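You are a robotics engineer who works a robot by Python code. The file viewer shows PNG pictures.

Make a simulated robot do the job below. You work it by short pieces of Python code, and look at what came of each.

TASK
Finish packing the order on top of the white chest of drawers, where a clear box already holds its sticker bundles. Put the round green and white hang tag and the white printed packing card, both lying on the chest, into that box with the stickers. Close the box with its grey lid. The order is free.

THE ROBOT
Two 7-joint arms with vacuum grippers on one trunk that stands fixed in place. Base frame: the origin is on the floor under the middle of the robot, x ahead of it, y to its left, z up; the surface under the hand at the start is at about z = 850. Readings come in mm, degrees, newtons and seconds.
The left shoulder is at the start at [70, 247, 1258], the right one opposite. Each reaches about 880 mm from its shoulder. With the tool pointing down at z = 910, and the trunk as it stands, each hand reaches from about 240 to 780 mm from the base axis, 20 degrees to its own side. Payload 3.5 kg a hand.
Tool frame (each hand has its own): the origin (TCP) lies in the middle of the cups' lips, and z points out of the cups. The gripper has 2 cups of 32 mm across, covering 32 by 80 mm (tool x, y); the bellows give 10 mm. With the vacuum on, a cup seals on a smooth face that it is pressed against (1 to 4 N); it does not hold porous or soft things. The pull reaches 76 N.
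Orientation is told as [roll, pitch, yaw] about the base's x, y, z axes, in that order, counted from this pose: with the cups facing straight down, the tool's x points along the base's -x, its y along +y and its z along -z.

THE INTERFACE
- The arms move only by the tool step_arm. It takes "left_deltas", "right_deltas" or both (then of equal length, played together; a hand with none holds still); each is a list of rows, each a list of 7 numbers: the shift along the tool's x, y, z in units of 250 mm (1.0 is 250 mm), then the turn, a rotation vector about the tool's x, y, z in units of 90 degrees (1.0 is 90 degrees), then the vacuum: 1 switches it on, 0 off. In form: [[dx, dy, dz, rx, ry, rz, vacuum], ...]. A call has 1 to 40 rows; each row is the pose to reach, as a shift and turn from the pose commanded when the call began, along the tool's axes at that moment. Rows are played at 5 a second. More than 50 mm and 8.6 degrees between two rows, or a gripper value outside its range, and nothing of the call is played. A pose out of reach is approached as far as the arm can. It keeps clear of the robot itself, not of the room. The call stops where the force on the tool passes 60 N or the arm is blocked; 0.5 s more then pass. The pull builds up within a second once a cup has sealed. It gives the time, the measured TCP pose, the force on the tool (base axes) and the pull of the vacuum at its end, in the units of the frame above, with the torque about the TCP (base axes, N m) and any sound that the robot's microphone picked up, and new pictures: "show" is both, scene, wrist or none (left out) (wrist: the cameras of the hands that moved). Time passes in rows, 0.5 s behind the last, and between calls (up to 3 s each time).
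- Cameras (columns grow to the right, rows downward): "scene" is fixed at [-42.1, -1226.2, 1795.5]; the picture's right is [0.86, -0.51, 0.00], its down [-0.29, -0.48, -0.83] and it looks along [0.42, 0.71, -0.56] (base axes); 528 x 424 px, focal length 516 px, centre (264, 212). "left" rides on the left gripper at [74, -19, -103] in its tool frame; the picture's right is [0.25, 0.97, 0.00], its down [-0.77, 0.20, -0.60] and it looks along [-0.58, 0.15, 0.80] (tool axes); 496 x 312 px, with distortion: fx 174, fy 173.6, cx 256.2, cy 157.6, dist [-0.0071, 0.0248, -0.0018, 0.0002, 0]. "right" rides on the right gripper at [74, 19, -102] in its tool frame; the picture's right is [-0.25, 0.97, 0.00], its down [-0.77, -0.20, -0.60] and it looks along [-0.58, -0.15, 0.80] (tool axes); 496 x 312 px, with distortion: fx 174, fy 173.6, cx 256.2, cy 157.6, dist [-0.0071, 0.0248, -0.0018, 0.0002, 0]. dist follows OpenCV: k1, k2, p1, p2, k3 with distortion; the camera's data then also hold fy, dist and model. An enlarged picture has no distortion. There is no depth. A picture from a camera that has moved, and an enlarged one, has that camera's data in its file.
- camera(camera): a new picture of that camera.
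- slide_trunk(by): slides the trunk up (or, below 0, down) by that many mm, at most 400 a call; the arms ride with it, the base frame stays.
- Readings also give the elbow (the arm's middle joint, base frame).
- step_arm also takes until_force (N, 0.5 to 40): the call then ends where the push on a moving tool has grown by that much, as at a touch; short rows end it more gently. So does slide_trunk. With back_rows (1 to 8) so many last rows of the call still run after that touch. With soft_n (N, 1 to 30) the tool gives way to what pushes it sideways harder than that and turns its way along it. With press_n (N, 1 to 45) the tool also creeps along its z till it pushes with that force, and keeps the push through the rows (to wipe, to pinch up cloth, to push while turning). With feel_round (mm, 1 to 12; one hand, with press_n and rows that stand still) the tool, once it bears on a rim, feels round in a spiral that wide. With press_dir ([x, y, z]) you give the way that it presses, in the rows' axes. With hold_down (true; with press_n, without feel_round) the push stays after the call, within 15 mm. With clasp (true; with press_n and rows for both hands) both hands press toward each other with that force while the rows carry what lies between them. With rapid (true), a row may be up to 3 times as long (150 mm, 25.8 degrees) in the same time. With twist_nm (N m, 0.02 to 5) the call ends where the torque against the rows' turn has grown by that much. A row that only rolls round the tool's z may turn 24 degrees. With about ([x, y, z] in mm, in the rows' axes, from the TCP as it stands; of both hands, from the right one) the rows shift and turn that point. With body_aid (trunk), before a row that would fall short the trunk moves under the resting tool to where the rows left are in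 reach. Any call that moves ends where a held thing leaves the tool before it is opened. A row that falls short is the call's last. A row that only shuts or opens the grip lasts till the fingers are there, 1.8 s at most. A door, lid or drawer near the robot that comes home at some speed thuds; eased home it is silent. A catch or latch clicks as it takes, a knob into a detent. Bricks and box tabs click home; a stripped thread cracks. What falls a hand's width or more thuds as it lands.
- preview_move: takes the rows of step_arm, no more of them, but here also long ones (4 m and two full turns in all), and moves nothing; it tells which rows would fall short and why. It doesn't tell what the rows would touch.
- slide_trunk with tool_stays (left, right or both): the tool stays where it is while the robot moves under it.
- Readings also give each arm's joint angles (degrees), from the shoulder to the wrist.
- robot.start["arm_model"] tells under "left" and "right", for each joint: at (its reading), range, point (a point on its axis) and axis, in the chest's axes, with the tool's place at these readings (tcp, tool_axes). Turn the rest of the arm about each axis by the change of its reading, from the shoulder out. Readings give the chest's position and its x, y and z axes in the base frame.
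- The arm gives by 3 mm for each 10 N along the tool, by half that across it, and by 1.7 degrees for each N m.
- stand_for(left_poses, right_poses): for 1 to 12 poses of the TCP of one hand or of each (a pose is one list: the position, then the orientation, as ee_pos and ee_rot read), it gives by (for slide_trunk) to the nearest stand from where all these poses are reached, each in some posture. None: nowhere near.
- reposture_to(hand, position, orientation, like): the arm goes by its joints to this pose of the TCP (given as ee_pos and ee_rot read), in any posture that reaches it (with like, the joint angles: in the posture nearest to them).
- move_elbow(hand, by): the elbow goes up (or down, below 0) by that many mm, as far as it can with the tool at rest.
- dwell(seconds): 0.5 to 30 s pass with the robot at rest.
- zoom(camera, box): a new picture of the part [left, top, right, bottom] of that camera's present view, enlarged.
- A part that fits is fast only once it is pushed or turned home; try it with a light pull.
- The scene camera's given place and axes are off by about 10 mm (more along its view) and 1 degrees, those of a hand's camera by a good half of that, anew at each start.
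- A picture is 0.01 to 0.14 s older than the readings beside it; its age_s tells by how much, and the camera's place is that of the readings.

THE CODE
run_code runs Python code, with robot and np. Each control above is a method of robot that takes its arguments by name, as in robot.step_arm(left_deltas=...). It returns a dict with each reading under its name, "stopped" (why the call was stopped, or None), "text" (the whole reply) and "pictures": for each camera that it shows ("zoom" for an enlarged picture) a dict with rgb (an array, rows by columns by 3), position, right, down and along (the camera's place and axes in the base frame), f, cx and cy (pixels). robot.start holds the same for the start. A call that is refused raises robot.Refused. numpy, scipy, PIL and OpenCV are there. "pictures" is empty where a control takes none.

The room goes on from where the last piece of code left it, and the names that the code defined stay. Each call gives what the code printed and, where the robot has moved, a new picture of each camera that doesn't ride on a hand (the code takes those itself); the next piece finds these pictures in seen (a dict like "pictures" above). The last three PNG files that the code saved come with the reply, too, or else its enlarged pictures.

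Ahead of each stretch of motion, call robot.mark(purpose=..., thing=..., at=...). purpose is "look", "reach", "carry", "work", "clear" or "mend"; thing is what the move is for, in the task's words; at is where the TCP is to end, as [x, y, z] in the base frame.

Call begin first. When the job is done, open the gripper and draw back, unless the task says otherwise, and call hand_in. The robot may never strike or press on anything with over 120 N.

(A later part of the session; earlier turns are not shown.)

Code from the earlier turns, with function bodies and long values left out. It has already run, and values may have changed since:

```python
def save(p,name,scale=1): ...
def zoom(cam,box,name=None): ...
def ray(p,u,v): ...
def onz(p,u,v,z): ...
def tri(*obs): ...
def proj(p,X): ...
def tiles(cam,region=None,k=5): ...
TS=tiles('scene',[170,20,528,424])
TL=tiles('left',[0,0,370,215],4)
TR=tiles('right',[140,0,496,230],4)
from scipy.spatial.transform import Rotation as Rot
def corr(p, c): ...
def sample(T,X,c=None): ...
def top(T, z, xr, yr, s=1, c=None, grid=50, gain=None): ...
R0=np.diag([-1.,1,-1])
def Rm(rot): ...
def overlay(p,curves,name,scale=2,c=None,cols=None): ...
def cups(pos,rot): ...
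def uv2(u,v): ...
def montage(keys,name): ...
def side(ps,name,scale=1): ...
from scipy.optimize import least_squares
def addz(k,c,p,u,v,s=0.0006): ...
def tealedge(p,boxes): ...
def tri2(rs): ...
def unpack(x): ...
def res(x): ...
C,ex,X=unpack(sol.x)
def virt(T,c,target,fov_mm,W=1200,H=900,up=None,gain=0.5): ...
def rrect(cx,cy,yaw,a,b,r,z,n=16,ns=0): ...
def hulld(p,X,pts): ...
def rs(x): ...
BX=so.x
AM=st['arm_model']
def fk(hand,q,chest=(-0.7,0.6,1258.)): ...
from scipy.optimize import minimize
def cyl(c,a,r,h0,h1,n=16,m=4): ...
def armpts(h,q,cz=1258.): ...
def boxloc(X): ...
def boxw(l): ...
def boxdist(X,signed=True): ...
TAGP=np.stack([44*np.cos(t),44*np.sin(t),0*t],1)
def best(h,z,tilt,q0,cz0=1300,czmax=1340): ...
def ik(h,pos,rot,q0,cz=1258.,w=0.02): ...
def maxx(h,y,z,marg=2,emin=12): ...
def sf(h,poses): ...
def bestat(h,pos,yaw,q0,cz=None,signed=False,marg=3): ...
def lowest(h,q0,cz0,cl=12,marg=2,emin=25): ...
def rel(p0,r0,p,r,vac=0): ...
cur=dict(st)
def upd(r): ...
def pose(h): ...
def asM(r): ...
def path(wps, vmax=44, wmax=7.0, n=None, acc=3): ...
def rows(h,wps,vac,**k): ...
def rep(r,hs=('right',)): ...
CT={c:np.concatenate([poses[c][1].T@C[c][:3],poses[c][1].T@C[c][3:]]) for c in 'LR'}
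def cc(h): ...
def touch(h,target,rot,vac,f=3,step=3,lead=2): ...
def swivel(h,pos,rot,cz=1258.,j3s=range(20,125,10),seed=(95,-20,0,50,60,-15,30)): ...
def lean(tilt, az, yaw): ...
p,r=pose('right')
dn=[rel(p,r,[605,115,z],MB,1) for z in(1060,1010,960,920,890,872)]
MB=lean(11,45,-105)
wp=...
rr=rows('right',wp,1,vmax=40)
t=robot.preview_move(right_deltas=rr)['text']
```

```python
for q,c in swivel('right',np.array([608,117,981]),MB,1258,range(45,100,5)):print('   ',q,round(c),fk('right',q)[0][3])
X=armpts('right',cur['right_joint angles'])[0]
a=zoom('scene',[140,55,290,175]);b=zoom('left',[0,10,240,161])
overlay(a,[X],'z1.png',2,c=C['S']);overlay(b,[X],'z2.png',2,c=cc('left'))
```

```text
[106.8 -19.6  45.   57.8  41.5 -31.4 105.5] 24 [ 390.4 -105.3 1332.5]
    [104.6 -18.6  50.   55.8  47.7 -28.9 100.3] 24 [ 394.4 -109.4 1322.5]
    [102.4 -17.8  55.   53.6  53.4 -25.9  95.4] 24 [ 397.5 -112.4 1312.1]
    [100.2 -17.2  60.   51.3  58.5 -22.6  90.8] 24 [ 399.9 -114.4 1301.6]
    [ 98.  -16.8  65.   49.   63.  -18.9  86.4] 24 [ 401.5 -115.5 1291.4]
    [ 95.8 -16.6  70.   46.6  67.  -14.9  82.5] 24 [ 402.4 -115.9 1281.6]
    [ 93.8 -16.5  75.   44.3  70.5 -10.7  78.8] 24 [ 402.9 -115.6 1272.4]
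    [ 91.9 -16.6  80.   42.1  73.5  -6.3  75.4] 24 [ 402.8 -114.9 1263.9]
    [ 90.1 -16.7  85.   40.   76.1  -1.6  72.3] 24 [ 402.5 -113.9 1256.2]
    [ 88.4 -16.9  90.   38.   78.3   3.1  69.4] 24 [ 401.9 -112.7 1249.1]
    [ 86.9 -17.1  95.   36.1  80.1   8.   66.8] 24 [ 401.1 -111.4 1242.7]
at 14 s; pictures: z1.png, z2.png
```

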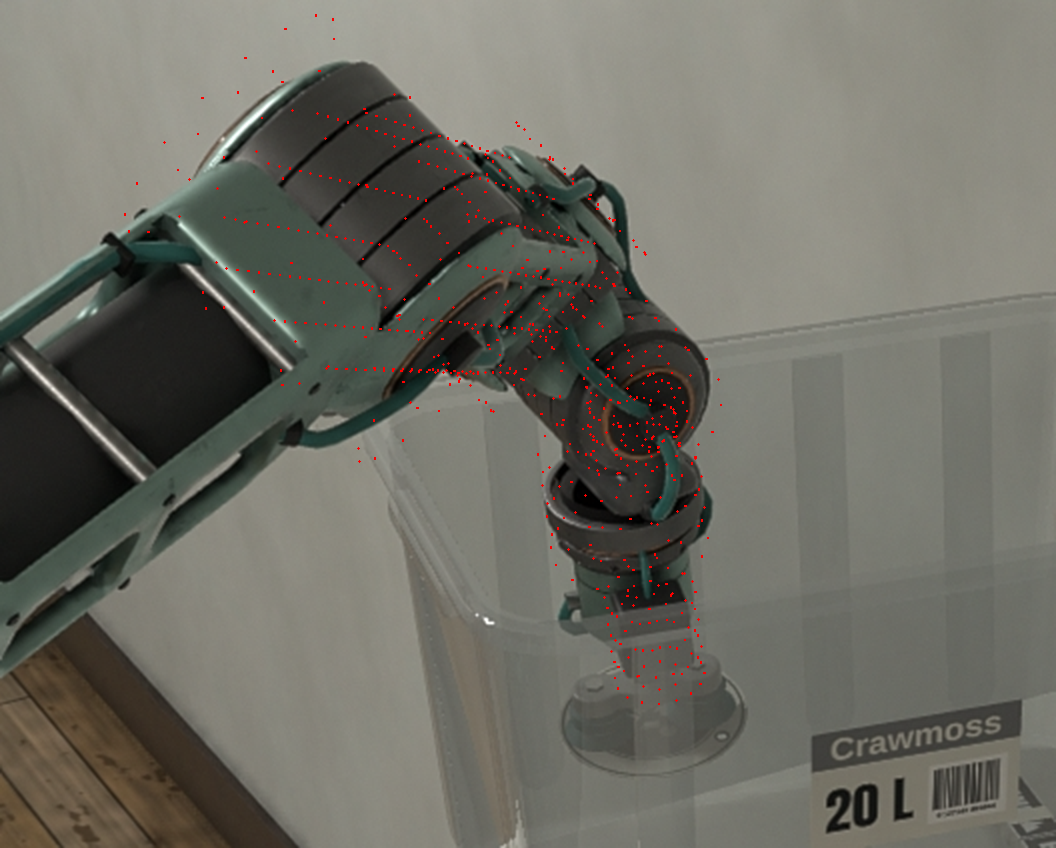

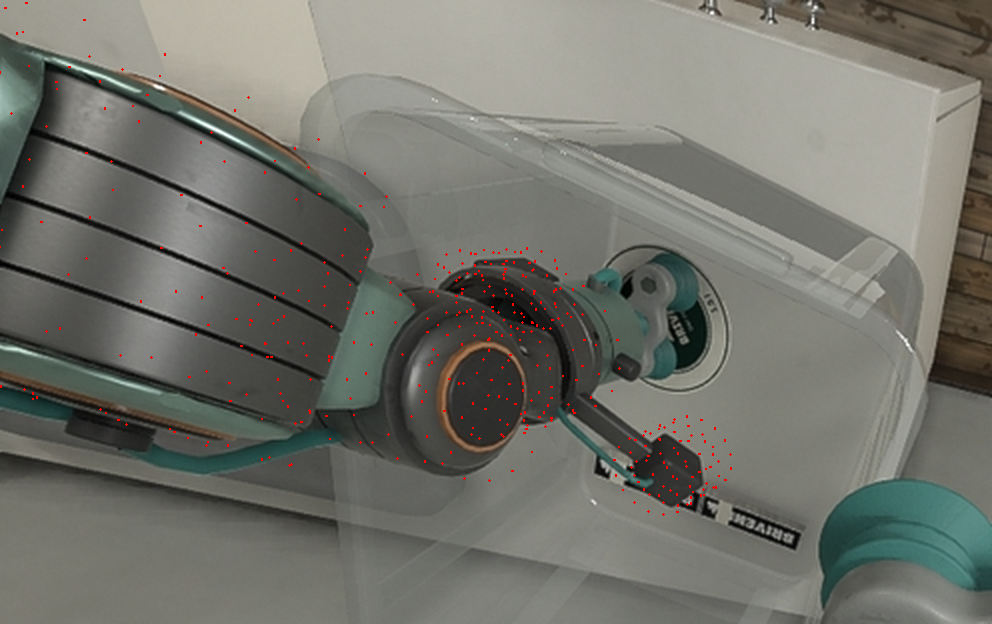

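```python
def clr(h='right'):return round(float(boxdist(armpts(h,cur[h+'_joint angles'],cur['chest position'][2])[0]).min()),1)
rep(robot.move_elbow(hand='right',by=-70));print(cur['right_elbow'],clr())
if 72<cur['right_joint angles'][2]<95:
    rep(robot.step_arm(right_deltas=rows('right',[([607,118,912],MB)],1,vmax=25,acc=2)));print(clr())
```

```text
t 15.4 stopped None chest [0.4, 0.9, 1258.1]
right ee_pos=[607.9, 116.1, 981.7] ee_rot=[5.3, 9.7, -104.5] wrist_force=[0.1, 1.3, -1.2] torque=[0.0, 0.05, -0.02] pull=8.0 joint angles=[92.1, -16.5, 79.6, 42.2, 73.2, -7.0, 75.5]
[404.6, -114.3, 1265.1] 23.7
t 16.8 stopped None chest [-0.1, 1.1, 1258.2]
right ee_pos=[607.5, 118.9, 910.1] ee_rot=[5.8, 9.6, -104.4] wrist_force=[0.2, -0.4, -0.5] torque=[-0.03, -0.03, -0.01] pull=8.4 joint angles=[85.3, -18.7, 74.4, 37.4, 67.0, -5.7, 73.9]
["right joints allow a turn about the tool's z of: [140.0, -280.0]"]
18.5
at 17 s; pictures: scene
```

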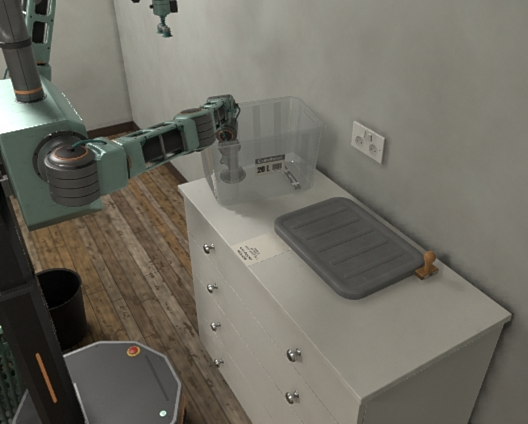

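```python
def lowest2(j3,cl,OBJ=TAGP,cz=1258,yaw=-105,wall=10):
    h='right';rg=np.array(AM[h]['range'])
    def con(x):
        X,tcp,M,_=armpts(h,x,cz);return np.concatenate([boxdist(X)-cl,boxdist(tcp+OBJ@M.T)-wall])
    def eq(x):
        M=fk(h,x)[3];return Rot.from_matrix(M@R0).as_euler('xyz',degrees=True)[2]-yaw
    b=[(a+1,c-1) for a,c in rg];b[3]=(22,140);b[2]=(j3-.01,j3+.01)
    r=minimize(lambda x:fk(h,x)[2][2],[82,-21,j3,30,65,-5,72],constraints=[{'type':'ineq','fun':con},{'type':'eq','fun':eq}],bounds=b,method='SLSQP',options={'maxiter':200})
    X,tcp,M,pts=armpts(h,r.x,cz);d=boxdist(X);return r.success,r.x,tcp,Rot.from_matrix(M@R0).as_euler('xyz',degrees=True),round((tcp+OBJ@M.T)[:,2].min()),np.where(d<cl+.5)[0]
for j3 in(68,71,74,80):
    for cl in(6,10):print(j3,cl,lowest2(j3,cl))
```

```text
68 6 (True, array([ 80. , -21.6,  68. ,  27.8,  63.7, -14.8,  70. ]), array([596.5, 111.2, 860. ]), array([   0.1,    9.6, -105. ]), 853, array([188, 303, 498, 667]))
68 10 (True, array([ 80.2, -22. ,  68. ,  26.2,  60.7, -12.4,  69.9]), array([618.4, 116. , 867.3]), array([   4.3,   11.8, -105. ]), 858, array([188, 303, 468, 498, 499]))
71 6 (True, array([ 79. , -22. ,  71. ,  26. ,  65.6, -12. ,  67.5]), array([594.2, 110.9, 858.9]), array([   0.2,    9.2, -105. ]), 852, array([188, 303, 667]))
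71 10 (True, array([ 79.4, -22. ,  71. ,  25.4,  62.3,  -9.3,  67.7]), array([616.6, 114.6, 865.8]), array([   4.6,   11.2, -105. ]), 857, array([188, 303, 468]))
74 6 (True, array([ 78.3, -22. ,  74. ,  25.3,  66.9,  -8.8,  65.6]), array([592.9, 110.7, 857.7]), array([   0.6,    8.9, -105. ]), 851, array([188, 303, 667]))
74 10 (True, array([ 78.7, -22. ,  74. ,  24.7,  63.9,  -6.2,  65.6]), array([614. , 113.2, 864.3]), array([   4.8,   10.6, -105. ]), 855, array([188, 303, 468]))
80 6 (True, array([ 76.9, -22. ,  80. ,  24.3,  69.1,  -0.8,  62.5]), array([592.6, 108.3, 856.3]), array([   2.5,    7.5, -105. ]), 850, array([203, 303, 667]))
80 10 (True, array([ 77.4, -22. ,  80. ,  24.2,  68.5,  -2.8,  62.6]), array([593.4, 114.6, 861.8]), array([   1.5,    9.1, -105. ]), 855, array([203, 303, 667]))
at 17 s; pictures: none, as the robot has not moved
```

```python
rr=rows('right',[([616,114.5,866],[4.6,11.2,-105])],1,vmax=5,acc=1)
t=robot.preview_move(right_deltas=rr)['text'];print(len(rr),t)
rep(robot.step_arm(right_deltas=rr,until_force=3));print(clr())
zoom('scene',[170,85,320,215],'z1.png');save(zoom('left',[60,20,260,146]),'z2.png',2)
```

```text
10 every row is in reach
t 19.1 stopped None chest [0.1, 0.9, 1258.2]
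right ee_pos=[614.8, 113.3, 866.1] ee_rot=[4.5, 10.7, -104.9] wrist_force=[0.4, 0.4, -0.4] torque=[0.01, 0.03, -0.03] pull=8.3 joint angles=[80.1, -21.9, 69.2, 26.9, 62.0, -10.5, 69.5]
["right joints allow a turn about the tool's z of: [110.0, -280.0]"]
7.6
at 19 s; pictures: scene, z1.png, z2.png
```

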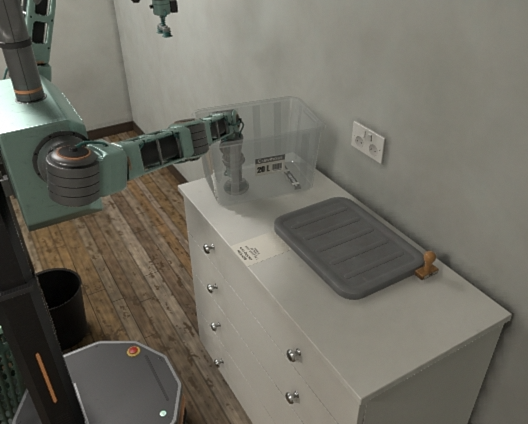

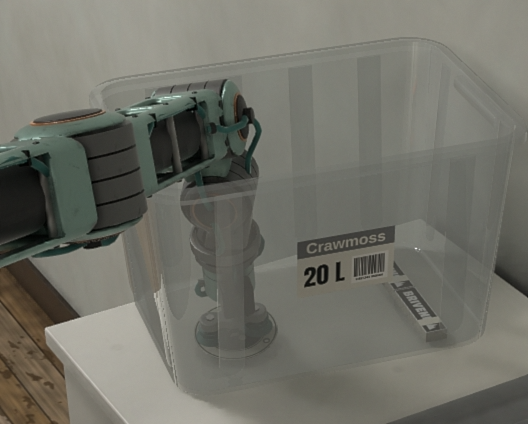

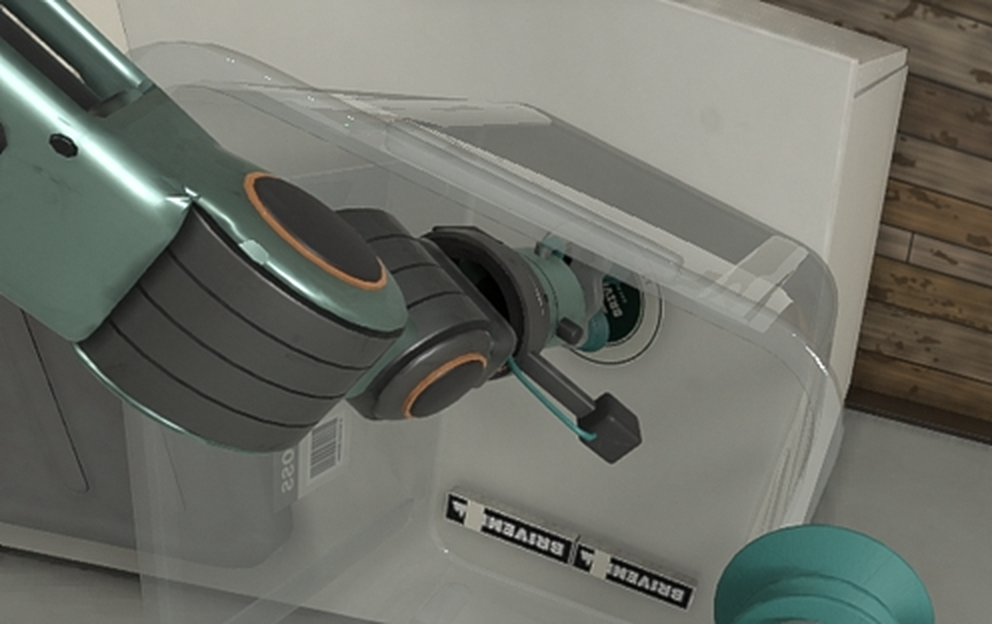

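```python
CARD=np.array([512,-201,851.])
robot.mark(purpose='clear',thing='hang tag',at=cur['right_ee_pos'])
rep(robot.step_arm(right_deltas=[[0,0,0,0,0,0,0]]))
wp=[([610,116,930],MB,20),([607,116,1150],MB,45),([520,-170,1140],[0,0,-90],110),(CARD+[0,0,70],[0,0,-90],30),(CARD+[0,0,13],[0,0,-90])]
rr=rows('right',wp,0,vmax=42)
t=robot.preview_move(right_deltas=rr)['text'];print(len(rr),t)
if t.startswith('every') and cur['right_pull']<0.5:
    robot.mark(purpose='reach',thing='packing card',at=CARD.tolist())
    rep(robot.step_arm(right_deltas=rr))
    zoom('scene',[170,85,370,275],'z1.png');save(zoom('left',[60,20,260,146]),'z2.png',2)
    Z=zoom('right',[120,40,400,216]);top([Z],851,(440,630),(-280,-120),4,c=cc('right'),grid=10,gain=1).save('z3.png')
```

```text
t 19.9 stopped None chest [-0.0, 1.2, 1258.2]
right ee_pos=[615.7, 114.7, 866.2] ee_rot=[4.4, 10.8, -105.2] wrist_force=[-0.8, 0.5, 0.7] torque=[0.04, 0.02, 0.02] pull=0.0 joint angles=[80.0, -22.3, 68.9, 25.9, 62.0, -11.2, 69.5]
["right joints allow a turn about the tool's z of: [110.0, -280.0]"]
22 every row is in reach
t 24.8 stopped None chest [-0.1, 1.0, 1257.9]
right ee_pos=[507.8, -201.7, 864.2] ee_rot=[-0.1, 0.1, -90.0] wrist_force=[-0.2, -0.6, -0.6] torque=[-0.02, -0.02, -0.02] pull=0.0 joint angles=[99.7, 24.4, 46.8, 98.1, 50.0, -3.7, 71.5]
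["right joints allow a turn about the tool's z of: [110.0, -280.0]"]
at 25 s; pictures: scene, z1.png, z2.png, z3.png
```

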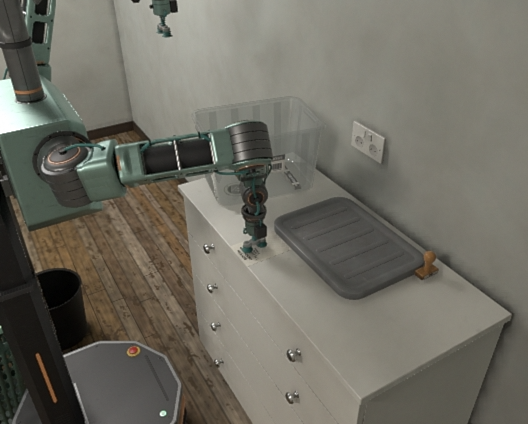

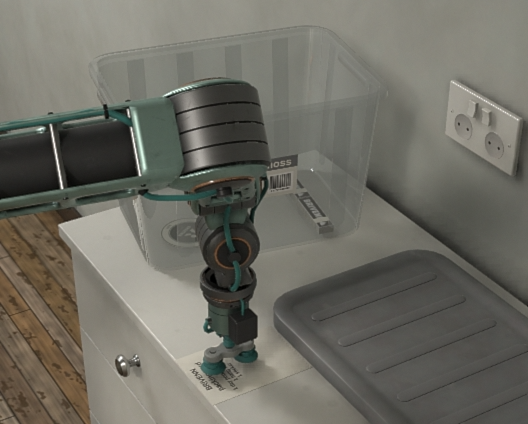

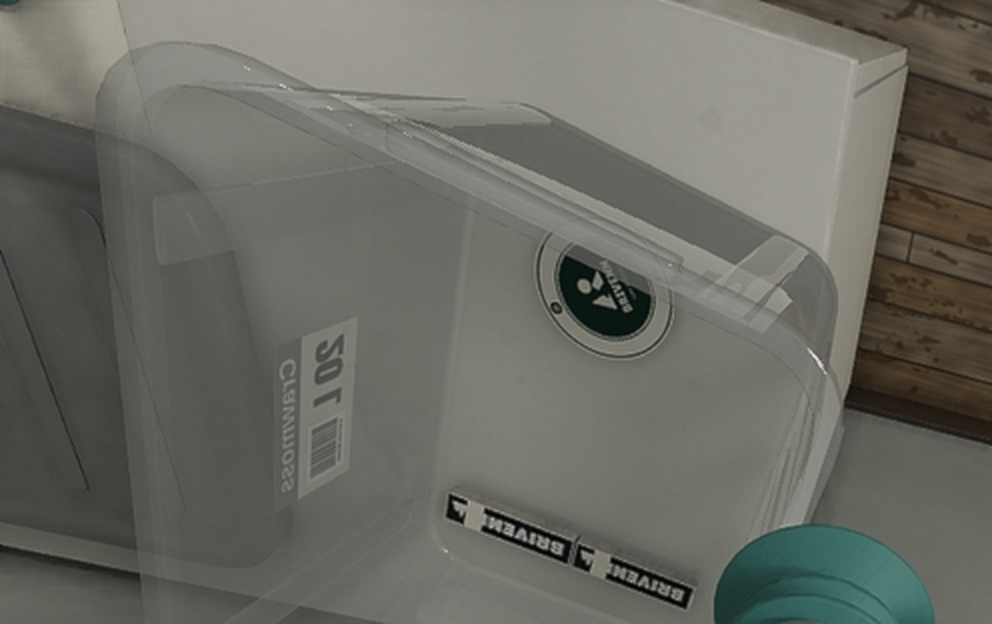

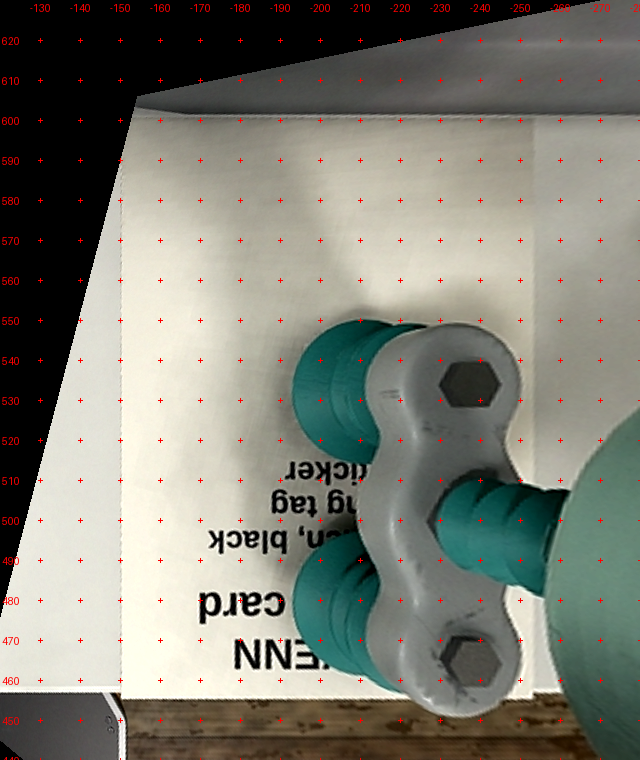

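```python
rep(touch('right',[510,-201.7,845],[0,0,-90],1))
save(zoom('right',[300,100,400,163]),'z1.png',2)
```

```text
t 26.7 stopped stopped in row 7 (right hand): the force on the tool changed by as much as was asked; the commanded pose now lies on the row's line, as far along as the tool got chest [-0.0, 1.0, 1257.9]
right ee_pos=[512.9, -201.1, 850.9] ee_rot=[-0.1, 0.1, -90.0] wrist_force=[0.1, -0.7, 0.5] torque=[-0.01, 0.01, 0.01] pull=14.7 joint angles=[98.1, 23.5, 46.3, 96.0, 49.0, -3.5, 70.8]
["right joints allow a turn about the tool's z of: [110.0, -280.0]", "stopped in row 7 (right hand): the force on the tool changed by as much as was asked; the commanded pose now lies on the row's line, as far along as the tool got"]
at 27 s; pictures: scene, z1.png
```

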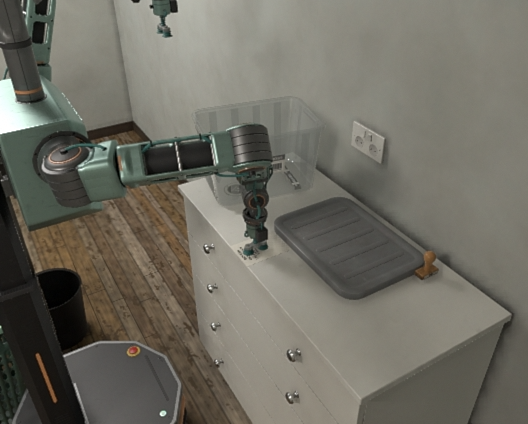

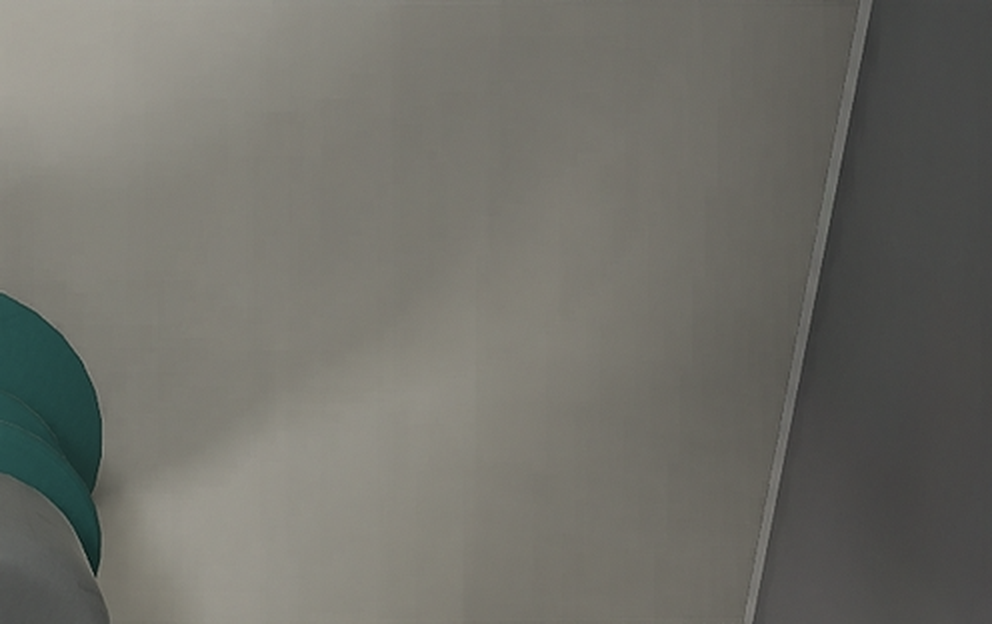

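```python
CARDP=np.array([[x,y,0.5] for x in np.linspace(-52.5,52.5,5) for y in np.linspace(-58,91,6)])
MC=lean(11,40,-102)
wp=[([503,-201,880],[0,0,-90],15),([515,-160,1160],lean(4,40,-93),120),([613,117,1160],MC,45),([613,117,1085],MC,10),([613,117,935],MC)]
p,r=pose('right');P=path([(p,r)]+wp,vmax=40)
print([round(boxdist(a+CARDP@M.T,False).min()) for a,M in P])
rr=rows('right',wp,1,vmax=40)
t=robot.preview_move(right_deltas=rr)['text'];print(len(rr),t)
if t.startswith('every') and min(boxdist(a+CARDP@M.T,False).min() for a,M in P)>12:
    robot.mark(purpose='carry',thing='packing card',at=[615,115,872])
    rep(robot.step_arm(right_deltas=rr));print(cur['right_elbow'],clr())
    zoom('scene',[170,85,320,215],'z1.png');save(zoom('left',[60,20,260,146]),'z2.png',2)
```

```text
[148, 148, 143, 138, 132, 127, 118, 105, 93, 83, 72, 66, 62, 56, 58, 39, 31, 28, 25, 22, 20, 19]
22 every row is in reach
t 31.4 stopped None chest [2.0, 0.5, 1258.8]
right ee_pos=[613.0, 118.0, 936.4] ee_rot=[7.1, 8.7, -101.4] wrist_force=[-0.9, 0.0, -0.2] torque=[0.02, -0.02, -0.01] pull=15.7 joint angles=[97.3, -20.3, 50.6, 49.2, 50.3, -24.4, 92.3]
["right joints allow a turn about the tool's z of: [140.0, -280.0]"]
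[395.9, -100.2, 1280.0] 23.3
at 31 s; pictures: scene, z1.png, z2.png
```

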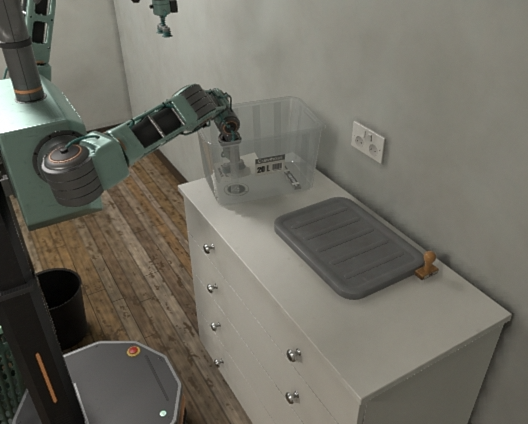

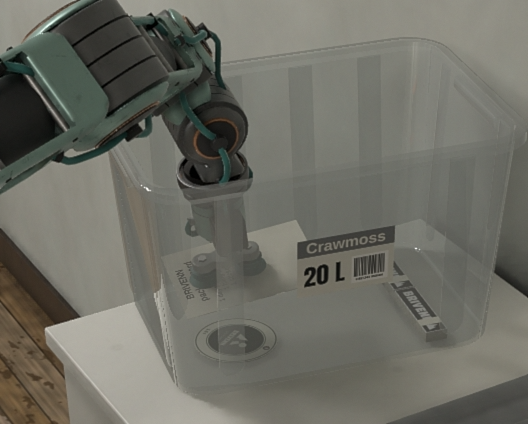

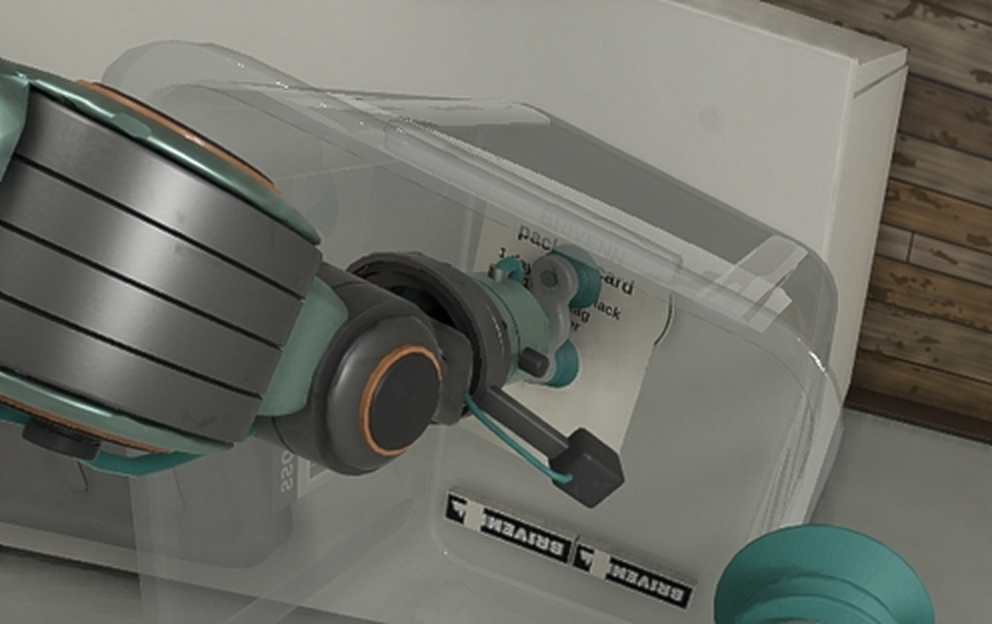

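```python
p,r=pose('right');sw=swivel('right',p,r,1258.8,[cur['right_joint angles'][2],82])
by=fk('right',sw[1][0])[0][3][2]-fk('right',sw[0][0])[0][3][2];print(by)
END=np.array([615,114.5,871.]);RE=[5,10.6,-103]
print((END+CARDP@Rm(RE).T)[:,2].min(),boxdist(END+CARDP@Rm(RE).T).min(),[(q[2],round(c)) for q,c in swivel('right',END,RE,1258.5,[66,70,75,80])])
rep(robot.move_elbow(hand='right',by=round(float(by))));print(cur['right_elbow'],clr())
if 74<cur['right_joint angles'][2]<95:
    rr=rows('right',[(END,RE)],1,vmax=5,acc=1)
    t=robot.preview_move(right_deltas=rr)['text'];print(len(rr),t)
    if t.startswith('every'):
        rep(robot.step_arm(right_deltas=rr,until_force=3));print(clr())
zoom('scene',[170,85,320,215],'z1.png');save(zoom('left',[60,20,260,146]),'z2.png',2)
```

```text
-51.22356092505743
855.88418589631 15.233545070784224 [(np.float64(66.0), 7), (np.float64(70.0), 11), (np.float64(75.0), 11), (np.float64(80.0), 11)]
t 32.5 stopped None chest [2.1, 0.1, 1258.8]
right ee_pos=[612.6, 117.6, 936.0] ee_rot=[7.1, 8.5, -101.3] wrist_force=[0.6, -0.4, -0.3] torque=[0.0, 0.02, 0.0] pull=15.6 joint angles=[86.3, -18.9, 79.9, 35.5, 71.2, -2.0, 67.7]
[392.9, -102.8, 1229.1] 23.0
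14 every row is in reach
t 35.8 stopped None chest [1.9, 0.4, 1258.7]
right ee_pos=[615.7, 114.4, 869.4] ee_rot=[4.9, 10.8, -103.2] wrist_force=[0.3, -1.1, 0.6] torque=[-0.01, 0.0, -0.01] pull=15.1 joint angles=[79.2, -22.2, 74.3, 24.2, 64.1, -6.9, 63.7]
["right joints allow a turn about the tool's z of: [150.0, -280.0]"]
11.2
at 36 s; pictures: scene, z1.png, z2.png
```

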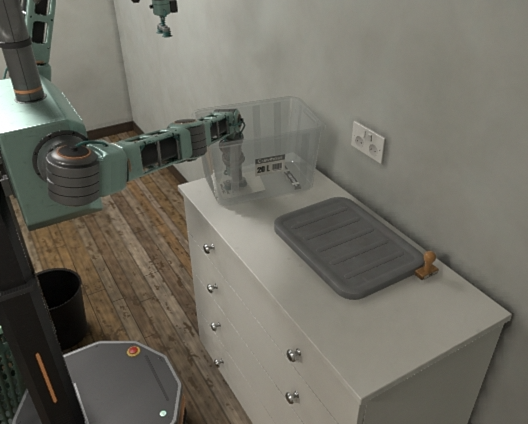

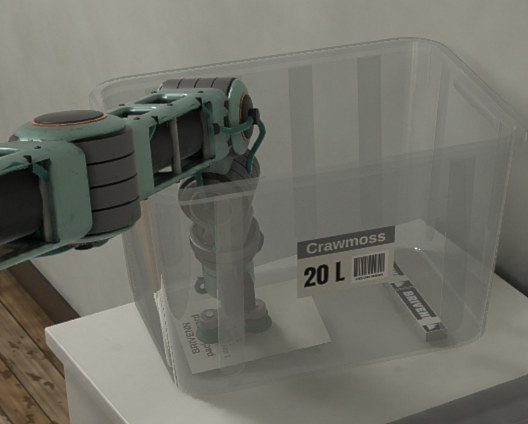

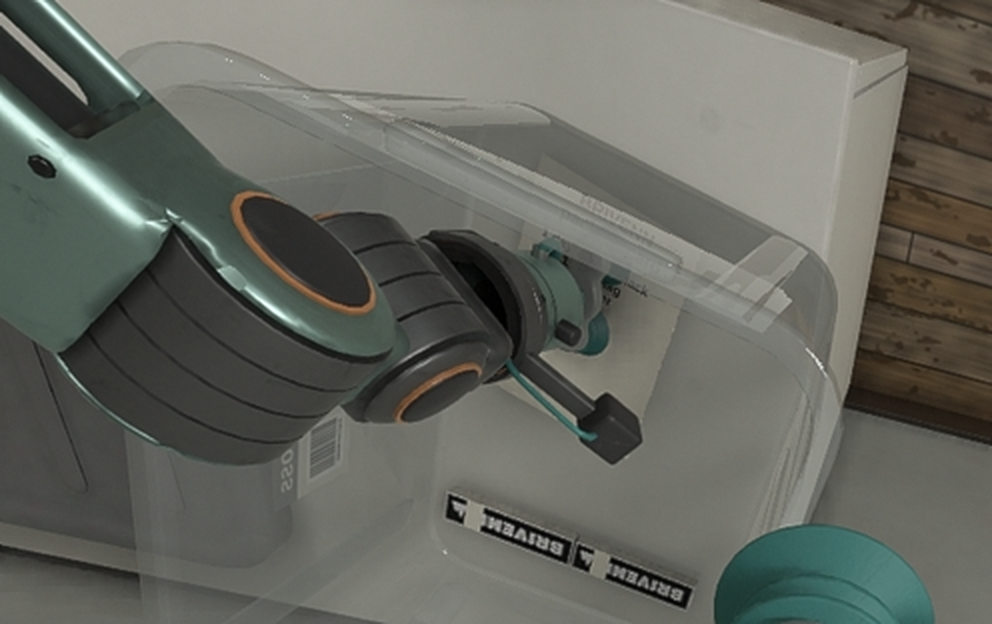

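```python
LC=np.array([749.1,-315.7,868.])
p,r=pose('right');yb=BX[2]
def lidprev(a,b,tilt=0,zh=1135,y0=-90):
    g=LC+[b,-a,0];e=boxw([a,b,1090]);Me=lean(tilt,30,y0+90+yb)
    W=[([610,116,1150],MC),([620,-150,1140],[0,0,y0]),(g+[0,0,70],[0,0,y0]),(g,[0,0,y0]),(g+[-10,0,100],[0,0,y0]),([600,-250,zh+15],[0,0,y0+20]),([570,-120,zh+15],[0,0,y0+70]),([590,0,zh+5],Me),([e[0],e[1]-25,zh],Me),([e[0],e[1],zh],Me),([e[0],e[1],1110],Me),(e,Me),(e-[0,0,20],Me)]
    print((a,b,tilt),g,e,robot.preview_move(right_deltas=[rel(p,r,*w) for w in W])['text'])
for ab in[(-92,-70),(-97,-70),(-97,-55),(-97,-40),(-38,-72),(-38,-72,2),(-92,-70,1)]:lidprev(*ab)
```

```text
(-92, -70, 0) [ 679.1 -223.7  868. ] [ 603.9   73.2 1090. ] right hand would fall short: row 10, 11 (row 10: the arm would meet the robot's body; short by 11.0 mm and 0.0 degrees; another posture of the arm reaches the last pose; with body_aid the robot looks for a place from which the rows are in reach)
(-97, -70, 0) [ 679.1 -218.7  868. ] [ 599.    74.2 1090. ] right hand would fall short: row 10 (row 10: the arm would meet the robot's body; short by 8.0 mm and 0.0 degrees; another posture of the arm reaches the last pose; with body_aid the robot looks for a place from which the rows are in reach)
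(-97, -55, 0) [ 694.1 -218.7  868. ] [ 601.8   88.9 1090. ] right hand would fall short: row 10, 11, 12, 13 (row 10: the arm would meet the robot's body; short by 25.0 mm and 0.0 degrees; no clear posture reaches the last pose from here; it does with the tool turned by [12.0, 8.0, 0.0] degrees about the base axes; with body_aid the robot looks for a place from which the rows are in reach)
(-97, -40, 0) [ 709.1 -218.7  868. ] [ 604.7  103.6 1090. ] right hand would fall short: row 9, 10, 11, 12, 13 (row 9: the arm would meet the robot's body; short by 15.0 mm and 0.0 degrees; no clear posture reaches the last pose from here; it does with the tool turned by [12.0, 8.0, 0.0] degrees about the base axes; with body_aid the robot looks for a place from which the rows are in reach)
(-38, -72, 0) [ 677.1 -277.7  868. ] [ 656.5   61.  1090. ] right hand would fall short: row 9, 10, 11, 12, 13 (row 9: the arm would meet the robot's body; short by 12.0 mm and 0.0 degrees; another posture of the arm reaches the last pose; with body_aid the robot looks for a place from which the rows are in reach)
(-38, -72, 2) [ 677.1 -277.7  868. ] [ 656.5   61.  1090. ] right hand would fall short: row 10, 11, 12, 13 (row 10: the arm would meet the robot's body; short by 25.0 mm and 0.0 degrees; another posture of the arm reaches the last pose; with body_aid the robot looks for a place from which the rows are in reach)
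(-92, -70, 1) [ 679.1 -223.7  868. ] [ 603.9   73.2 1090. ] right hand would fall short: row 10 (row 10: the arm would meet the robot's body; short by 5.0 mm and 0.0 degrees; another posture of the arm reaches the last pose; with body_aid the robot looks for a place from which the rows are in reach)
at 36 s; pictures: scene
```

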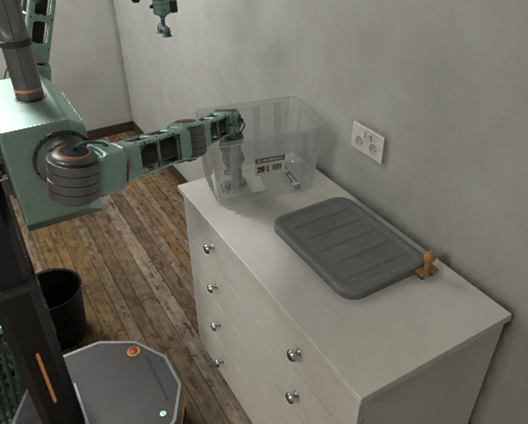

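```python
def lidprev(a,b,dz,dy=0,zh=1135,y0=-90):
    g=LC+[b,-a,0];e=boxw([a,b,1090])+[0,dy,0];Me=lean(0,30,y0+90+yb)
    W=[([610,116,1150],MC),([620,-150,1140],[0,0,y0]),(g+[0,0,70],[0,0,y0]),(g,[0,0,y0]),(g+[-10,0,100],[0,0,y0]),([600,-250,zh+15],[0,0,y0+20]),([570,-120,zh+15],[0,0,y0+70]),([590,0,zh+5],Me),([e[0],e[1]-25,zh],Me),([e[0],e[1],zh],Me),([e[0],e[1],1110],Me),(e,Me),(e-[0,0,20],Me)]
    print((a,b,dz,dy),e,robot.preview_move(right_deltas=[rel(p,r,np.array(w[0])-[0,0,dz],w[1]) for w in W])['text'][:150])
for dz in(30,55,80):
    for dy in(0,6,12):lidprev(-97,-70,dz,dy)
    lidprev(-38,-72,dz)
ims=[top(T,868,(600,760),(-300,-110),3,c=C[c],gain=0.5,grid=20) for T,c in((TS,'S'),(TL,'L'),(TR,'R'))];side(ims,'z1.png')
```

```text
(-97, -70, 30, 0) [ 599.    74.2 1090. ] every row is in reach
(-97, -70, 30, 6) [ 599.    80.2 1090. ] right hand would fall short: row 10 (row 10: the arm would meet the robot's body; short by 6.0 mm and 0.0 degrees; another posture of the arm reaches 
(-97, -70, 30, 12) [ 599.    86.2 1090. ] right hand would fall short: row 10, 11, 12 (row 10: the arm would meet the robot's body; short by 13.0 mm and 0.0 degrees; another posture of the arm
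(-38, -72, 30, 0) [ 656.5   61.  1090. ] right hand would fall short: row 9, 10, 11, 12, 13 (row 9: the arm would meet the robot's body; short by 3.0 mm and 0.0 degrees; another posture of th
(-97, -70, 55, 0) [ 599.    74.2 1090. ] every row is in reach
(-97, -70, 55, 6) [ 599.    80.2 1090. ] every row is in reach
(-97, -70, 55, 12) [ 599.    86.2 1090. ] right hand would fall short: row 10 (row 10: the arm would meet the robot's body; short by 5.0 mm and 0.0 degrees; another posture of the arm reaches 
(-38, -72, 55, 0) [ 656.5   61.  1090. ] right hand would fall short: row 10, 11, 12, 13 (row 10: the arm would meet the robot's body; short by 26.0 mm and 0.0 degrees; another posture of the
(-97, -70, 80, 0) [ 599.    74.2 1090. ] every row is in reach
(-97, -70, 80, 6) [ 599.    80.2 1090. ] every row is in reach
(-97, -70, 80, 12) [ 599.    86.2 1090. ] every row is in reach
(-38, -72, 80, 0) [ 656.5   61.  1090. ] right hand would fall short: row 10, 11, 12, 13 (row 10: the arm would meet the robot's body; short by 22.0 mm and 0.0 degrees; another posture of the
at 36 s; pictures: scene, z1.png
```

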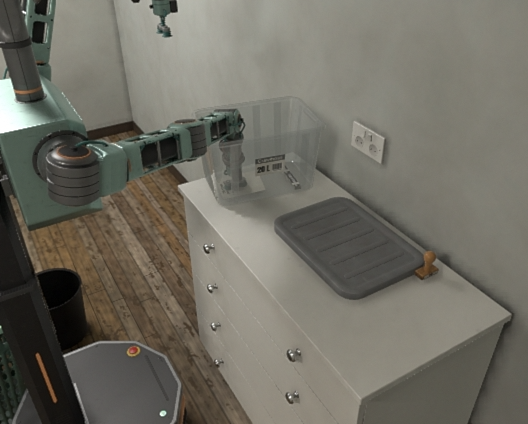

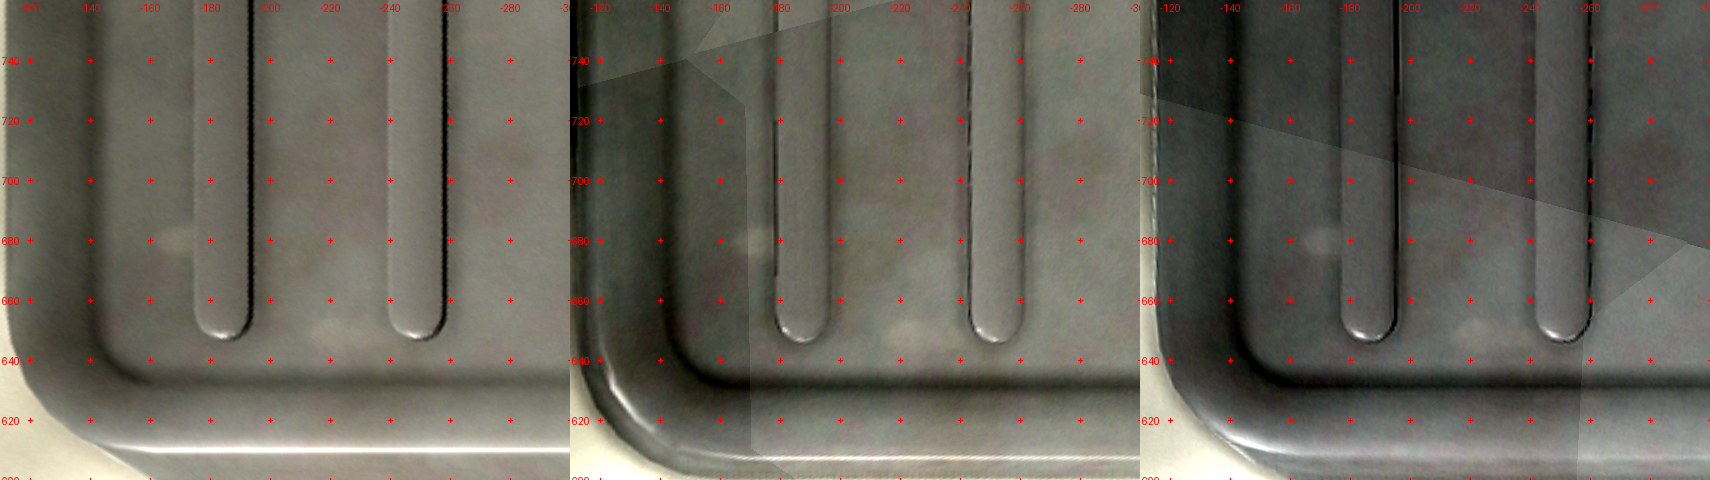

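```python
G=np.array([680,-219,868.])
robot.mark(purpose='clear',thing='packing card',at=[615.7,114.4,949])
rep(robot.step_arm(right_deltas=[[0,0,0,0,0,0,0]]))
if cur['right_pull']<0.5:
    rep(robot.slide_trunk(by=80))
    wp=[([612,114,1140],MC,40),([665,-190,1135],[0,0,-90],100),(G+[0,0,70],[0,0,-90],30),(G+[0,0,16],[0,0,-90])]
    rr=rows('right',wp,0,vmax=42)
    CUPP=np.array([[x,y,0] for x in(-16,16) for y in(-40,0,40)]+[[100,25,-100],[80,20,-88]])
    print([round(boxdist(a+CUPP@M.T,False).min()) for a,M in path([pose('right')]+wp,vmax=42)])
    t=robot.preview_move(right_deltas=rr)['text'];print(len(rr),t)
    if t.startswith('every'):
        robot.mark(purpose='reach',thing='grey lid',at=G.tolist())
        rep(robot.step_arm(right_deltas=rr))
        zoom('scene',[170,85,370,275],'z1.png');save(zoom('left',[60,20,260,146]),'z2.png',2)
        TR3=tiles('right',None,2);cR3=cc('right');top(TR3,869,(590,910),(-540,-100),2.6,c=cR3,grid=20,gain=1).save('z3.png')
```

```text
t 36.4 stopped None chest [2.0, 0.3, 1258.7]
right ee_pos=[616.0, 114.5, 869.3] ee_rot=[4.9, 10.8, -103.2] wrist_force=[0.2, -0.8, 0.1] torque=[0.01, 0.0, 0.02] pull=0.1 joint angles=[79.1, -22.5, 74.0, 23.7, 64.1, -7.2, 63.5]
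["right joints allow a turn about the tool's z of: [150.0, -280.0]"]
t 37.9 stopped None chest [-0.3, 0.8, 1335.5]
right ee_pos=[616.3, 114.6, 949.1] ee_rot=[4.9, 10.8, -103.2] wrist_force=[0.2, 0.2, -0.6] torque=[-0.01, -0.03, 0.0] pull=0.0 joint angles=[79.6, -22.1, 72.8, 24.9, 63.6, -8.1, 64.9]
[43, 44, 47, 49, 53, 67, 44, 45, 50, 72, 101, 128, 119, 102, 91, 96, 99, 99, 99]
19 every row is in reach
t 42.3 stopped None chest [0.0, 0.7, 1338.1]
right ee_pos=[679.2, -217.9, 884.4] ee_rot=[-0.2, 0.0, -90.2] wrist_force=[0.0, 0.3, -0.2] torque=[0.01, 0.02, -0.02] pull=0.1 joint angles=[79.9, 1.1, 36.1, 27.8, 47.7, -38.7, 47.5]
["right joints allow a turn about the tool's z of: [130.0, -320.0]"]
at 42 s; pictures: scene, z1.png, z2.png, z3.png
```

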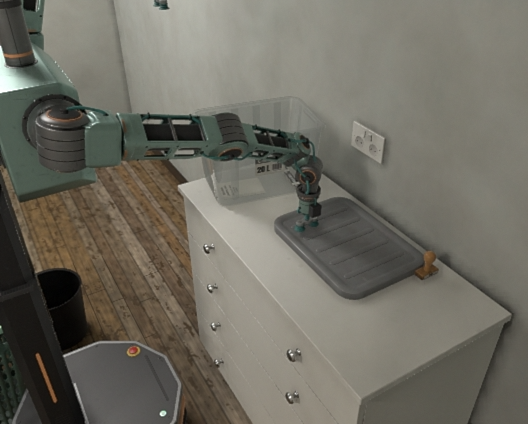

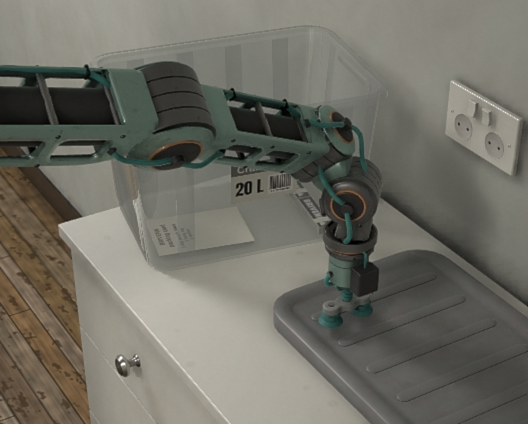

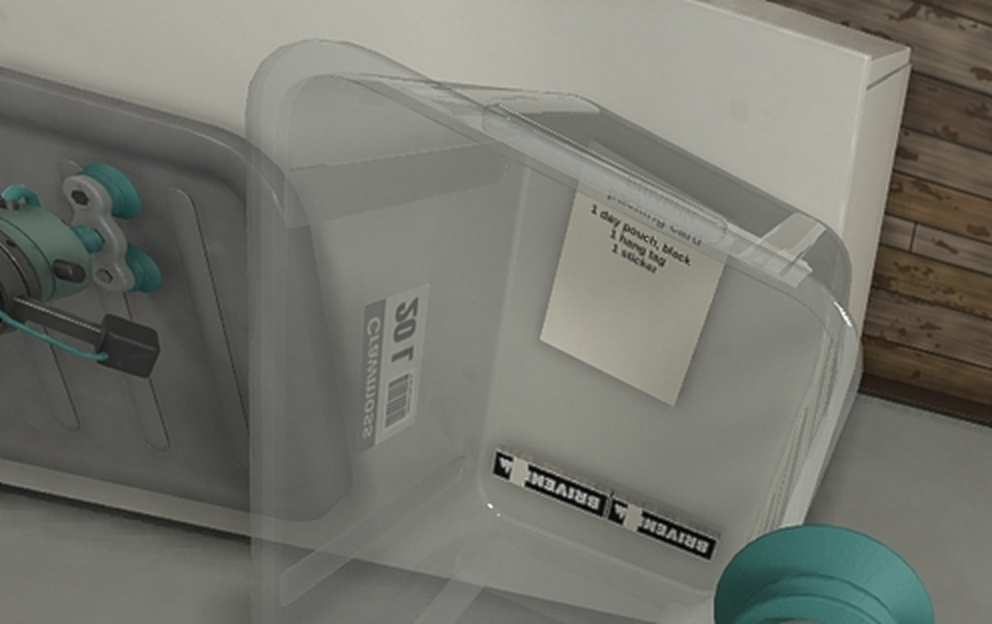

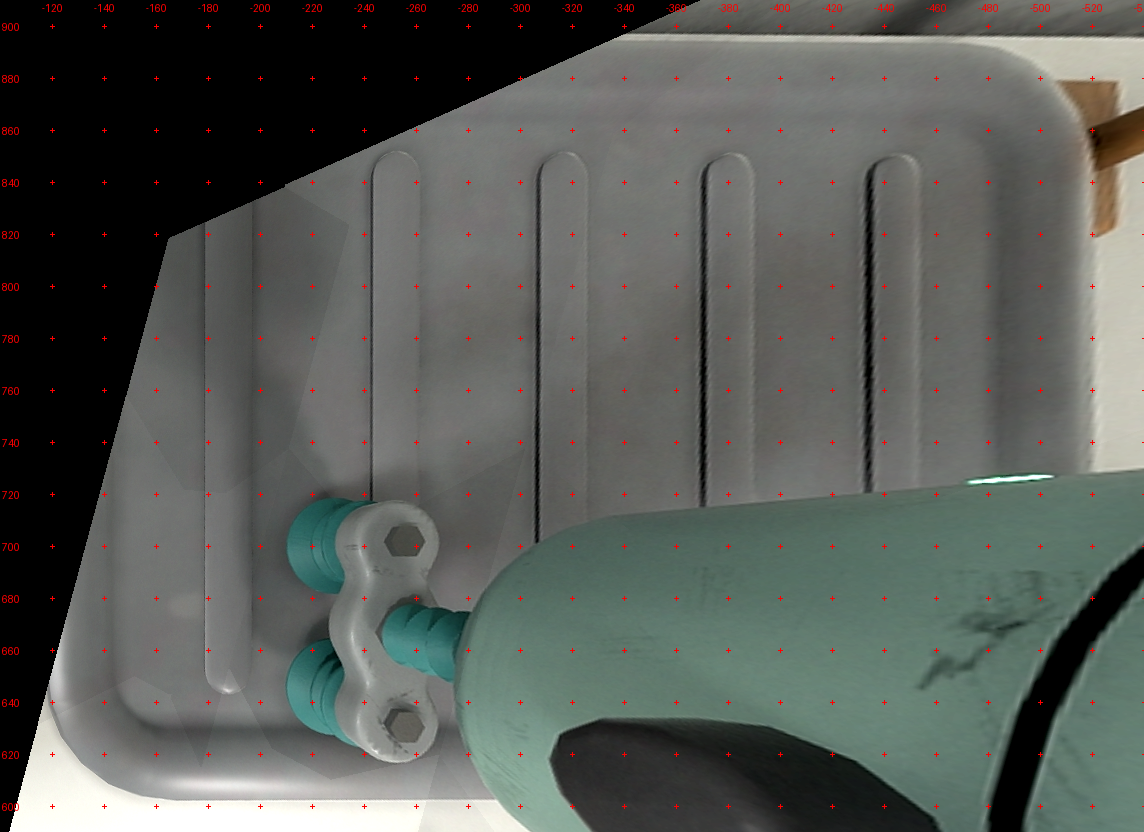

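```python
TL3=tiles('left',[60,0,330,230],4);cL3=cc('left')
rep(touch('right',[679,-219.5,860],[0,0,-90],1,f=4))
rep(robot.dwell(seconds=0.5))
gp,gr=pose('right')
TR4=tiles('right',None,3);cR4=cc('right');top(TR4,869,(590,910),(-540,-100),2.6,c=cR4,grid=20,gain=1).save('z3.png')
```

```text
t 44.4 stopped stopped in row 8 (right hand): the force on the tool changed by as much as was asked; the commanded pose now lies on the row's line, as far along as the tool got chest [0.0, 1.0, 1338.0]
right ee_pos=[679.8, -219.2, 869.8] ee_rot=[0.4, -0.2, -89.7] wrist_force=[0.9, -0.7, -0.3] torque=[0.14, 0.15, 0.03] pull=75.2 joint angles=[77.2, -0.4, 32.6, 23.5, 44.8, -41.3, 48.7]
["right joints allow a turn about the tool's z of: [130.0, -310.0]", "stopped in row 8 (right hand): the force on the tool changed by as much as was asked; the commanded pose now lies on the row's line, as far along as the tool got"]
t 44.9 stopped None chest [-0.1, 1.0, 1338.1]
right ee_pos=[679.6, -219.1, 869.8] ee_rot=[0.4, -0.2, -89.7] wrist_force=[-0.3, 0.2, 0.3] torque=[-0.03, 0.03, 0.03] pull=75.4 joint angles=[77.2, -0.4, 32.6, 23.6, 44.8, -41.2, 48.7]
at 45 s; pictures: scene, z3.png
```

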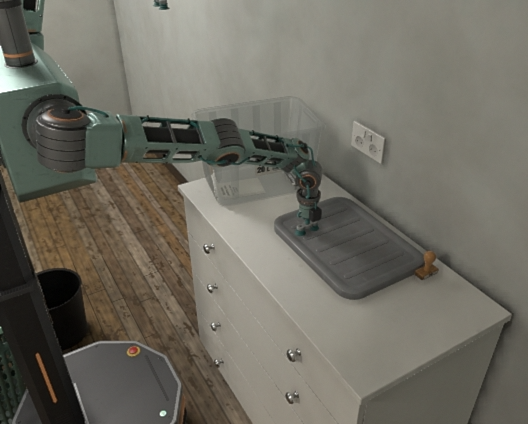

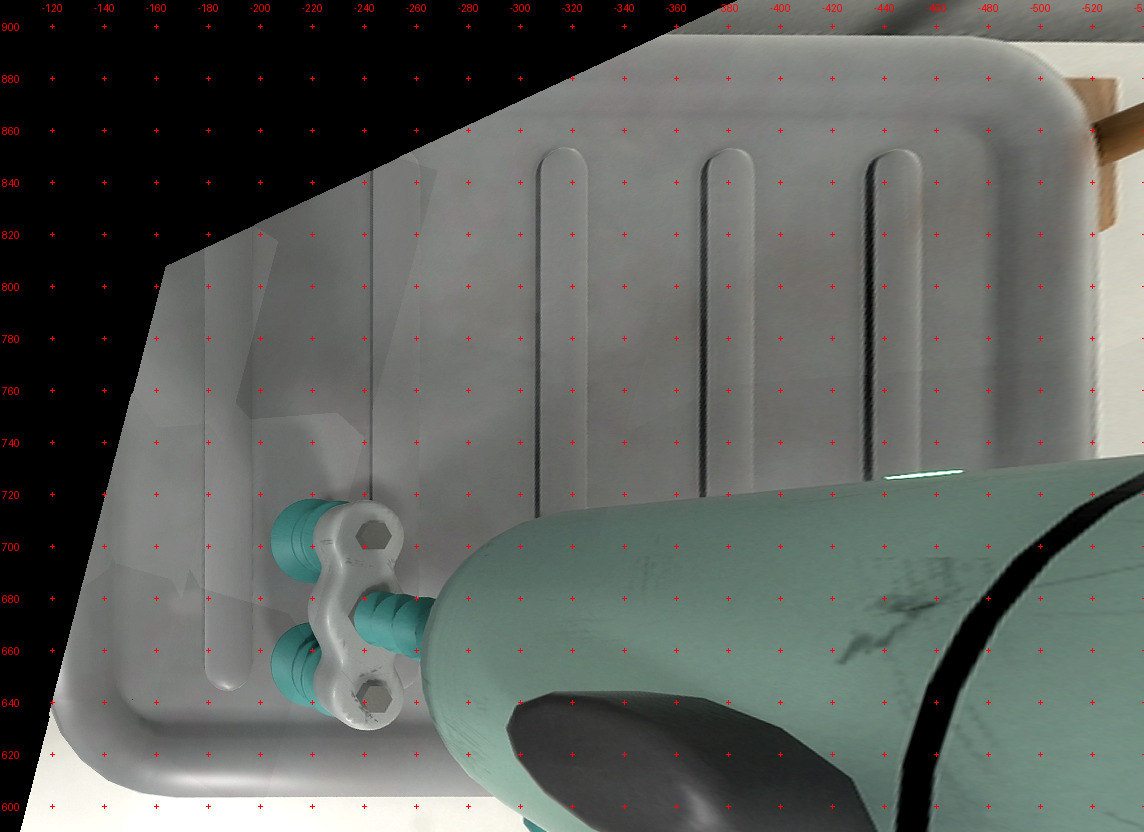

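```python
Mg=Rm(gr);LCg=np.array([748.9,-316.4,869.8])
lid_t=Mg.T@(LCg-gp);lid_R=Mg.T@Rot.from_euler('z',-90,degrees=True).as_matrix() # lid frame in tool frame
robot.mark(purpose='carry',thing='grey lid',at=[599,75,1092])
rr=[rel(gp,gr,gp+d,gr,1) for d in np.array([[0,1,2],[-1,3,7],[-3,6,17],[-6,8,33],[-10,8,52],[-13,8,65]])]
rep(robot.step_arm(right_deltas=rr))
TR5=tiles('right',None,3)
def toolview(T,p,r,name=None):
    # show the lid as if the tool stood at the grasp pose
    M=Rm(r);t=CT['R'];c=np.concatenate([M@t[:3],M@t[3:]]);Q=Mg@M.T;TT_=[]
    for x in T:
        y=corr(x,c);y['position']=gp+Q@(y['position']-p)
        for k in('right','down','along'):y[k]=Q@y[k]
        TT_.append(y)
    im=top(TT_,869,(590,910),(-540,-100),2.6,grid=20,gain=1)
    if name:im.save(name)
    return TT_
toolview(TR5,*pose('right'),'z1.png');zoom('scene',[260,150,460,310],'z2.png')
```

```text
t 46.6 stopped None chest [0.3, 0.8, 1338.1]
right ee_pos=[666.2, -212.6, 935.0] ee_rot=[-0.1, 0.3, -89.8] wrist_force=[-0.5, 0.5, -2.4] torque=[0.24, 0.22, -0.03] pull=74.9 joint angles=[89.4, 8.4, 45.2, 46.8, 53.4, -28.9, 48.0]
["right joints allow a turn about the tool's z of: [160.0, -350.0]"]
at 47 s; pictures: scene, z1.png, z2.png
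```

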